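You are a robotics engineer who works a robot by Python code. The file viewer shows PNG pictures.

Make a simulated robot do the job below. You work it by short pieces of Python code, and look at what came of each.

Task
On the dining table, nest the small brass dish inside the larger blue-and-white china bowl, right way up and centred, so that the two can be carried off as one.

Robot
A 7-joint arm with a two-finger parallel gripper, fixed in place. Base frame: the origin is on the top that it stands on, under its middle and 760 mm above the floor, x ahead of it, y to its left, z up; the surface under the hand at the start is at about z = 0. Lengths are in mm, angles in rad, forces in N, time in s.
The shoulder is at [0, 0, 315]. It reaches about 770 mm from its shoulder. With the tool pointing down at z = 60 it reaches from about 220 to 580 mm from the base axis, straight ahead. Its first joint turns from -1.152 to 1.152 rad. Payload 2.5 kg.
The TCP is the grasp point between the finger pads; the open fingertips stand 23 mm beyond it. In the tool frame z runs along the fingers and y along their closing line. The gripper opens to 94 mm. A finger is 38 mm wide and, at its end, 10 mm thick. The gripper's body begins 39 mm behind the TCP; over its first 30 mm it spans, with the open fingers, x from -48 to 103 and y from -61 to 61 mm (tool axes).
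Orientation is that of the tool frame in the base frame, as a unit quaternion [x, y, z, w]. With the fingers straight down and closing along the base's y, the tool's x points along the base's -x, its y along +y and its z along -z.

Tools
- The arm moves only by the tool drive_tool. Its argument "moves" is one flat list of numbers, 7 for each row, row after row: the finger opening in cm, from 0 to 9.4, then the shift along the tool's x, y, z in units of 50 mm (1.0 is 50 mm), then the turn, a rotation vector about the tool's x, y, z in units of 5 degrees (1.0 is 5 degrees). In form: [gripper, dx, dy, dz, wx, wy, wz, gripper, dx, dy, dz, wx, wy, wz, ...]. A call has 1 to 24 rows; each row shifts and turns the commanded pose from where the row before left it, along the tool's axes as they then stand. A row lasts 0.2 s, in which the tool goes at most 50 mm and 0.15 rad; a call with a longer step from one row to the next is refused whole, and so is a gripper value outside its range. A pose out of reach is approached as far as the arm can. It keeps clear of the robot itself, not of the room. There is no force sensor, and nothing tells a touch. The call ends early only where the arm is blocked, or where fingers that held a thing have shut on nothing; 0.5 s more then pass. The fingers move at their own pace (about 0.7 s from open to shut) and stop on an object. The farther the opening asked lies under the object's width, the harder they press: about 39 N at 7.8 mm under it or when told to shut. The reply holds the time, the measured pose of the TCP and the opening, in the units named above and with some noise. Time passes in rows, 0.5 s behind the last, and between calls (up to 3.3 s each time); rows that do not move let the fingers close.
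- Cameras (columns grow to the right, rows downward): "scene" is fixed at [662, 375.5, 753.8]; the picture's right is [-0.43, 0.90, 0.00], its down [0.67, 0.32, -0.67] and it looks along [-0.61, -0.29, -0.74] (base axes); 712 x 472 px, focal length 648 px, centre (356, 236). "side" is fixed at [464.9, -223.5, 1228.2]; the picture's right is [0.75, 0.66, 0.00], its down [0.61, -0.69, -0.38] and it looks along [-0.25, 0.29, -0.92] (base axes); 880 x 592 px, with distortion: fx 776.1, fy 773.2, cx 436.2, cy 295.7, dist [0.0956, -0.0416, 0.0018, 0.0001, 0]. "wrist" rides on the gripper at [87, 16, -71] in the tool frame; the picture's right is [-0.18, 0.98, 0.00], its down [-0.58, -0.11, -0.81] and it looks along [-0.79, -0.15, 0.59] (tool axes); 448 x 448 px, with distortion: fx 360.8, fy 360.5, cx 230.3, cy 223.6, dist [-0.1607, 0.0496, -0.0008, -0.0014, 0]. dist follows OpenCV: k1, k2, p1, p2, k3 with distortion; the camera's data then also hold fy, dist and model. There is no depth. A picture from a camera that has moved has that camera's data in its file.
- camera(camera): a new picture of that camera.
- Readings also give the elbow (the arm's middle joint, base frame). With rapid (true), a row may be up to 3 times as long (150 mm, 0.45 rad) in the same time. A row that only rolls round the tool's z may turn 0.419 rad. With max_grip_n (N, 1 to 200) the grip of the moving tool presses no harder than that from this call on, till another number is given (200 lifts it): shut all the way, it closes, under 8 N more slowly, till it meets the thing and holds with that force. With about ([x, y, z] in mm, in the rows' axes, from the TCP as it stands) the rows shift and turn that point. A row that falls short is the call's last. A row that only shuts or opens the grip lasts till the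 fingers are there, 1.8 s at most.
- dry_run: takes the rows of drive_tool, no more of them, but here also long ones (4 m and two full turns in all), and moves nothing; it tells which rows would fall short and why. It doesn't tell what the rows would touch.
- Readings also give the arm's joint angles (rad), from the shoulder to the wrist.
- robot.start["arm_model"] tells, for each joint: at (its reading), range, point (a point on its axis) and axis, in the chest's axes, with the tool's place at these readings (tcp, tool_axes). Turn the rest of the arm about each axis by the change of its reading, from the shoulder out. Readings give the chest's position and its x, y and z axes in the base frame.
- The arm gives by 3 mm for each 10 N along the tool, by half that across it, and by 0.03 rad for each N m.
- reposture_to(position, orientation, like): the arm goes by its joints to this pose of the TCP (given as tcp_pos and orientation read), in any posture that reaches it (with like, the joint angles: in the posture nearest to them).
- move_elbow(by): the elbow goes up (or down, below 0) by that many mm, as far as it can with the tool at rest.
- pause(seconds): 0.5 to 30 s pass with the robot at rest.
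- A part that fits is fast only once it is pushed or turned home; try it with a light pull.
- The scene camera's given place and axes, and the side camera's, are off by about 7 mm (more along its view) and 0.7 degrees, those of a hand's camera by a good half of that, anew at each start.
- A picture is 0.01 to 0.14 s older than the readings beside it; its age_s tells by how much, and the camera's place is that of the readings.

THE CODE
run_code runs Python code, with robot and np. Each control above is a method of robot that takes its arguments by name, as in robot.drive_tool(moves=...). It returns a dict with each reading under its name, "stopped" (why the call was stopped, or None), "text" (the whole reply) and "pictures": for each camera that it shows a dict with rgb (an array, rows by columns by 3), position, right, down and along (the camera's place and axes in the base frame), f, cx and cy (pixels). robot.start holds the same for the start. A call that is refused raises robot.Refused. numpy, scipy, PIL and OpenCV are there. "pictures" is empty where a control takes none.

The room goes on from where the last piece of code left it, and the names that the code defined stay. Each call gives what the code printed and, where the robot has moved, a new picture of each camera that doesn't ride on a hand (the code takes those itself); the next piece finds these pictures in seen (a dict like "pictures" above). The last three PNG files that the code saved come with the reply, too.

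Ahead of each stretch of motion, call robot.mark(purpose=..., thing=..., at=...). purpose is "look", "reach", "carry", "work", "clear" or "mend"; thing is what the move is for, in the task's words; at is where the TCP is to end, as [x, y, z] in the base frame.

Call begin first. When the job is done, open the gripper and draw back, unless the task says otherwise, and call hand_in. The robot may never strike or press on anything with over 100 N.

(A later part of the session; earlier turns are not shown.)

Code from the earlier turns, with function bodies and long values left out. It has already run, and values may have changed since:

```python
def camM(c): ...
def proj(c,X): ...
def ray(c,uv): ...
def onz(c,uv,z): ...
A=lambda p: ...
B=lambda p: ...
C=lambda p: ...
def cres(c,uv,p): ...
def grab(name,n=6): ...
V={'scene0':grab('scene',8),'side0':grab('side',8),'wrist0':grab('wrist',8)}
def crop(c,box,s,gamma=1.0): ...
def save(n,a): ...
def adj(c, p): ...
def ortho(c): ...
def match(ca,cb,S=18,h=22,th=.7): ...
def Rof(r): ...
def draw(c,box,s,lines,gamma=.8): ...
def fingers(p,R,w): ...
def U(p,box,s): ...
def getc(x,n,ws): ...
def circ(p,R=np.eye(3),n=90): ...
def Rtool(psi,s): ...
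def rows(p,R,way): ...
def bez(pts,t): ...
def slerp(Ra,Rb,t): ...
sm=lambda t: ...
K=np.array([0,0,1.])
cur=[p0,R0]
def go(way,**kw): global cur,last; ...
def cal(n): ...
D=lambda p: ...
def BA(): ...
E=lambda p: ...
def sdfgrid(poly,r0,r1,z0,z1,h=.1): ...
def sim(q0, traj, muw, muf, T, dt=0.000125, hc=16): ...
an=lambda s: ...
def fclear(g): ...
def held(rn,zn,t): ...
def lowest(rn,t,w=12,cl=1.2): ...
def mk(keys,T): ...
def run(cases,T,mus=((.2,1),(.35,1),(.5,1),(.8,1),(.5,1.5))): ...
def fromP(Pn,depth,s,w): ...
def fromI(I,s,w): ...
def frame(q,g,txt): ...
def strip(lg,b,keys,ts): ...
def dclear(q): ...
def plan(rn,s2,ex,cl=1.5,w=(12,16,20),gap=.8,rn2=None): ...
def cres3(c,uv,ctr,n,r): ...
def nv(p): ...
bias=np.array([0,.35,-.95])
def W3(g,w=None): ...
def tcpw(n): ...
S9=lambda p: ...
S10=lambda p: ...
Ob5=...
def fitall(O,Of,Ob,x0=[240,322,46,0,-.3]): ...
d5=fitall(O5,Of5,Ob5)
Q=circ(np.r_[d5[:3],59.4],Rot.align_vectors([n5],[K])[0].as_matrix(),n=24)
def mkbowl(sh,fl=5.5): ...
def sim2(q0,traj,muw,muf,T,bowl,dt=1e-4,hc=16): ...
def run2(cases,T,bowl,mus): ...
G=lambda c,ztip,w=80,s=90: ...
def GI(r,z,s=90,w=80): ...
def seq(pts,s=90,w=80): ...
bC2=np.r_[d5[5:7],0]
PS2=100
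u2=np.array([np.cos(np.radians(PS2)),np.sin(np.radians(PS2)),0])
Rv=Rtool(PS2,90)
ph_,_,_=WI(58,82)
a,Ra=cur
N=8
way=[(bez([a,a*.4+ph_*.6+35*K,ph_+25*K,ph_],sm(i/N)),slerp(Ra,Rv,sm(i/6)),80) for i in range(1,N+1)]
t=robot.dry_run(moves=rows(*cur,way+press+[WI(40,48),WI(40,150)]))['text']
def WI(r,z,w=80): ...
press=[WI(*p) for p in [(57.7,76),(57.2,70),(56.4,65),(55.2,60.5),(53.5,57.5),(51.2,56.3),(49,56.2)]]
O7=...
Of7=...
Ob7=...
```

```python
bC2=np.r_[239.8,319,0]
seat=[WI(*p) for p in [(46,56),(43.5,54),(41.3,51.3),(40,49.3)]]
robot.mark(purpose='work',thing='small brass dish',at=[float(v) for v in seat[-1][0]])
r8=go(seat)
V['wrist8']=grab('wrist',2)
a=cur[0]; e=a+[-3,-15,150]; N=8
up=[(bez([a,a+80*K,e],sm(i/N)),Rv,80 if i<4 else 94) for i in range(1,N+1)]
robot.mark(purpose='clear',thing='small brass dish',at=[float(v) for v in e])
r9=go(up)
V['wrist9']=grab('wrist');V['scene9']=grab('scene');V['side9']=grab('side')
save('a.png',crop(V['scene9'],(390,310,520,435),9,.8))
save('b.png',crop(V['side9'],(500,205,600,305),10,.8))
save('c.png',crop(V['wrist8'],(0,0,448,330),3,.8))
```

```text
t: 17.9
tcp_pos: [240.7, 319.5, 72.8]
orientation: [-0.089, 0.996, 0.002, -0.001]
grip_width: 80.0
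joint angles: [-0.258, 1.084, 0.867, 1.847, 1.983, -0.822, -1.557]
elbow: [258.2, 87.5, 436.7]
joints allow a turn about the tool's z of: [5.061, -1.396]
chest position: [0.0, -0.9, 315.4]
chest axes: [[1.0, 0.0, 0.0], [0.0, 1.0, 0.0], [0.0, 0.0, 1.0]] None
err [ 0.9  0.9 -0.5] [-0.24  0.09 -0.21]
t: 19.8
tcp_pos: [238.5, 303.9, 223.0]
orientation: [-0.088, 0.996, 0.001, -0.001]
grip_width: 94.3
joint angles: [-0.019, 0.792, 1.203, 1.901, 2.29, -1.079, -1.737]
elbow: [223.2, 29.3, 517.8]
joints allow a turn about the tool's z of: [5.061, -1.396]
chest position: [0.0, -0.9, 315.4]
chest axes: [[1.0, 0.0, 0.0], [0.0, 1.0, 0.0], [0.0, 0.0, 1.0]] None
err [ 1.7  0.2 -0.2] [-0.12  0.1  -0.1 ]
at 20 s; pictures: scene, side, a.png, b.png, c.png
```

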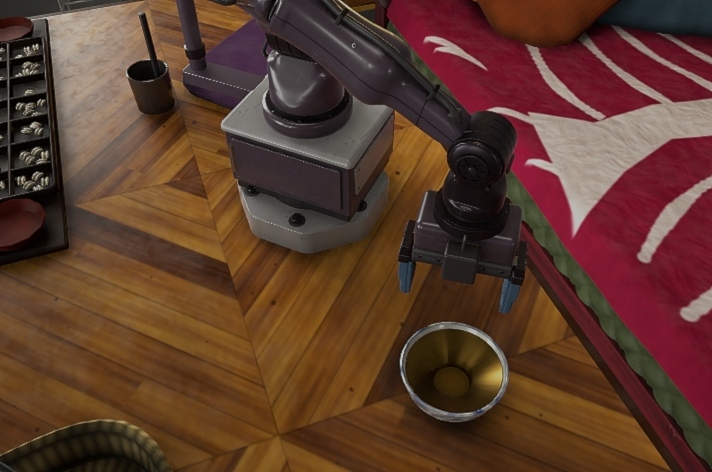

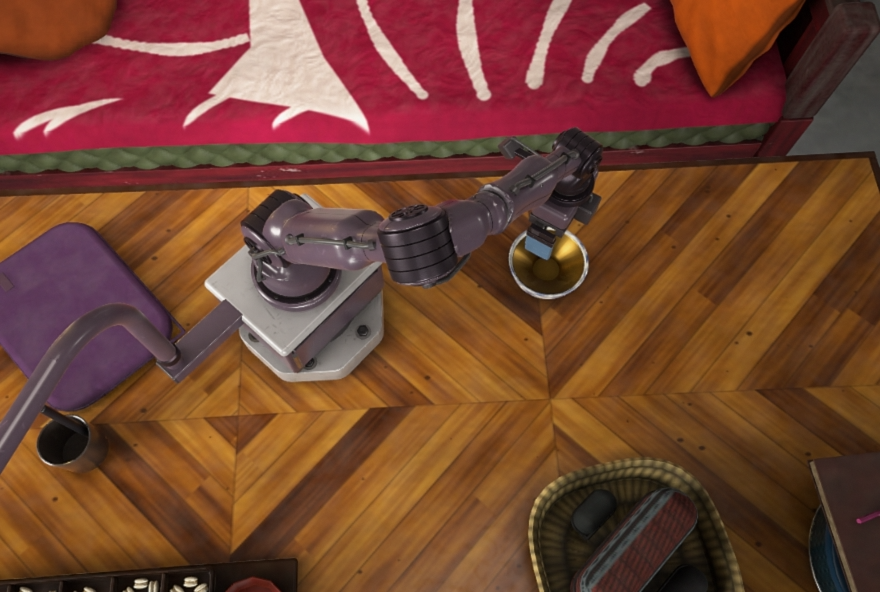

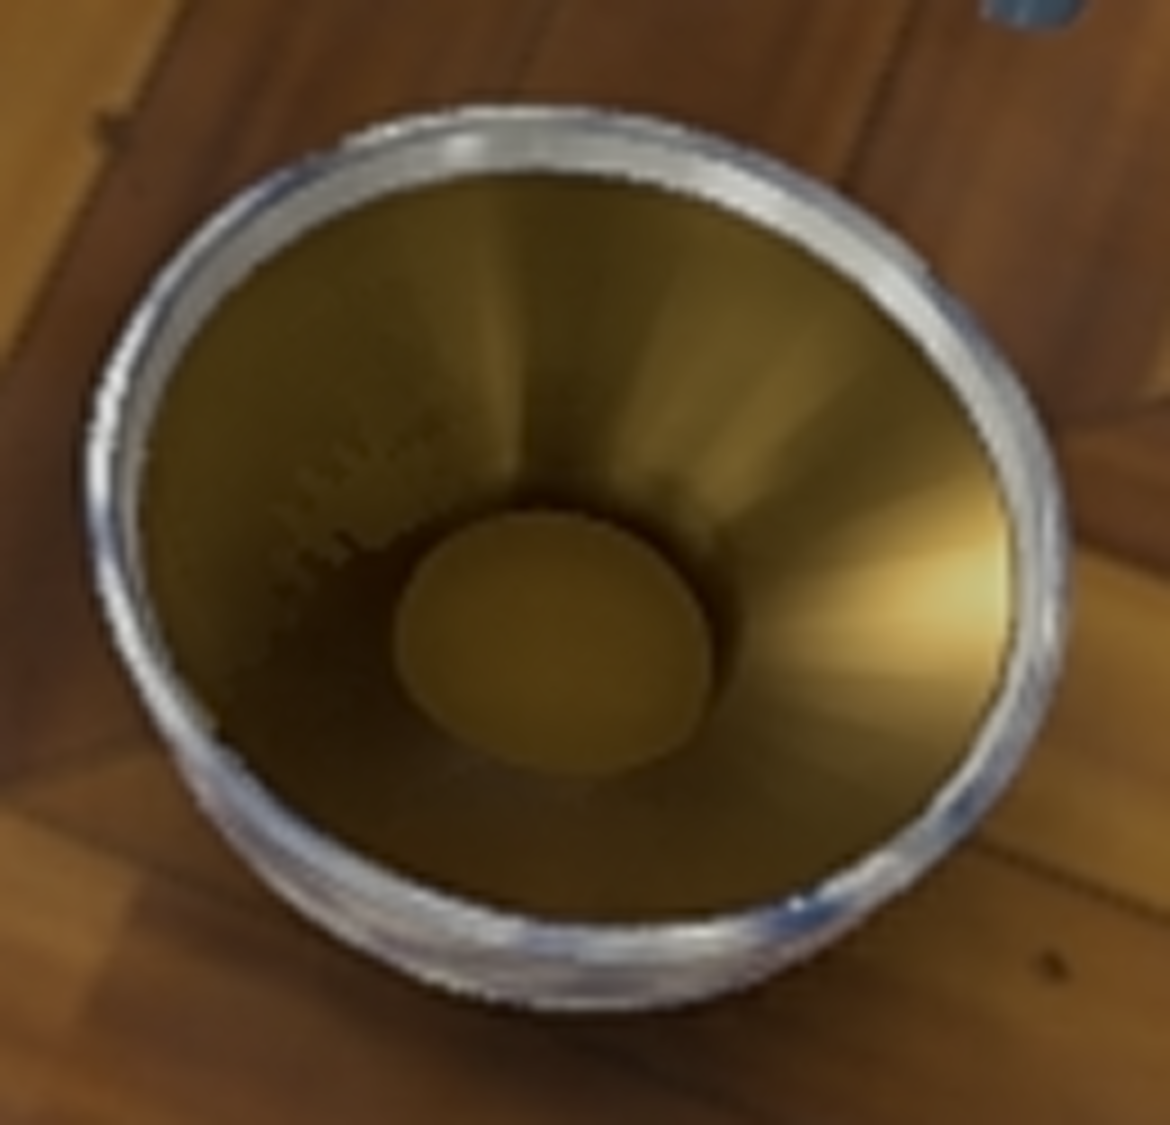

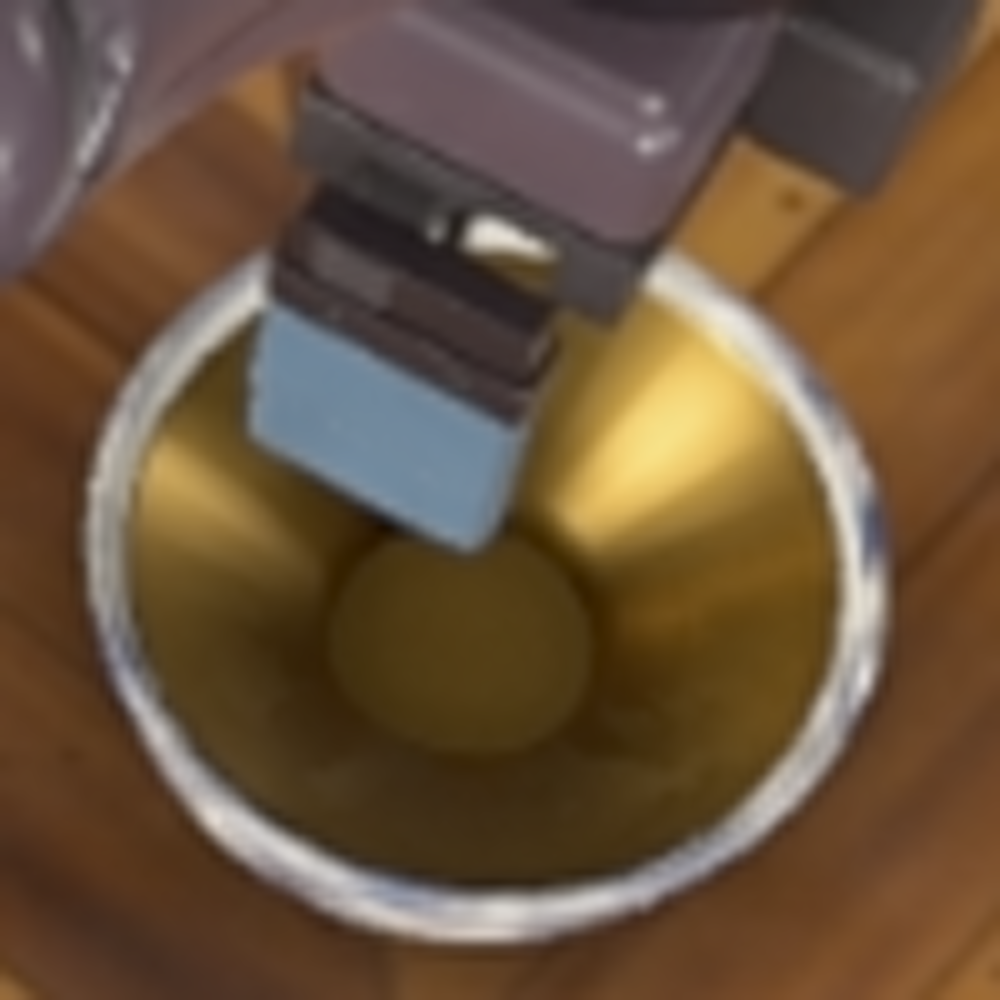

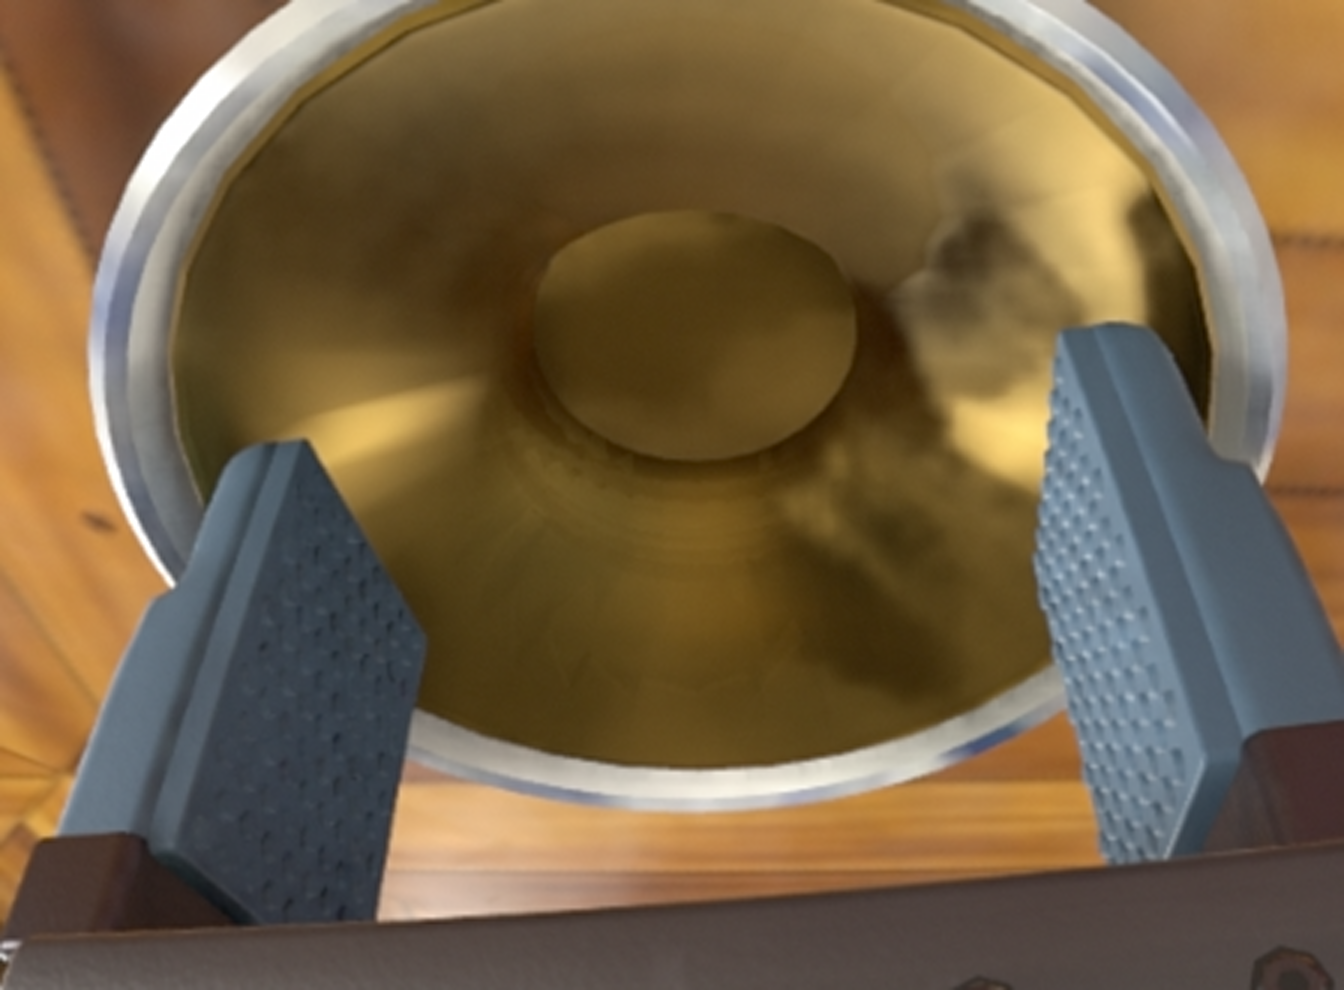

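```python
O9={'scene9':S9([(138,500),(165,380),(240,275),(370,198),(530,170),(700,198),(840,268),(950,380),(1008,510),(1010,630),(980,730)]),
'side9':S10([(128,540),(150,430),(215,345),(680,310),(770,385),(825,480),(838,600)])}
Of9={'scene9':S9([(393,635),(435,548),(540,509),(655,550),(712,655),(675,742),(575,776),(455,738)]),
'side9':S10([(328,635),(355,560),(560,560),(593,640),(560,718),(465,756),(365,715)])}
Ob9={'scene9':Ob5['scene5'],'side9':S10([(875,490),(890,590),(873,700),(820,795),(85,540),(115,400),(200,292),(740,290),(820,380)])}
d9=fitall(O9,Of9,Ob9,[240,319,50,.01,-.01])
```

```text
dish rim centre [239.2 318.8  50.4] tilt 1.7 high side azimuth 56.0 bowl [239.5 318.7] cam [0. 0. 0.] rms 0.6
foot centre [239.7 319.7  15.9] lowest 15.2
at 20 s; pictures: none, as the robot has not moved
```

Request:
hand_in()

```text
Handed in.
```

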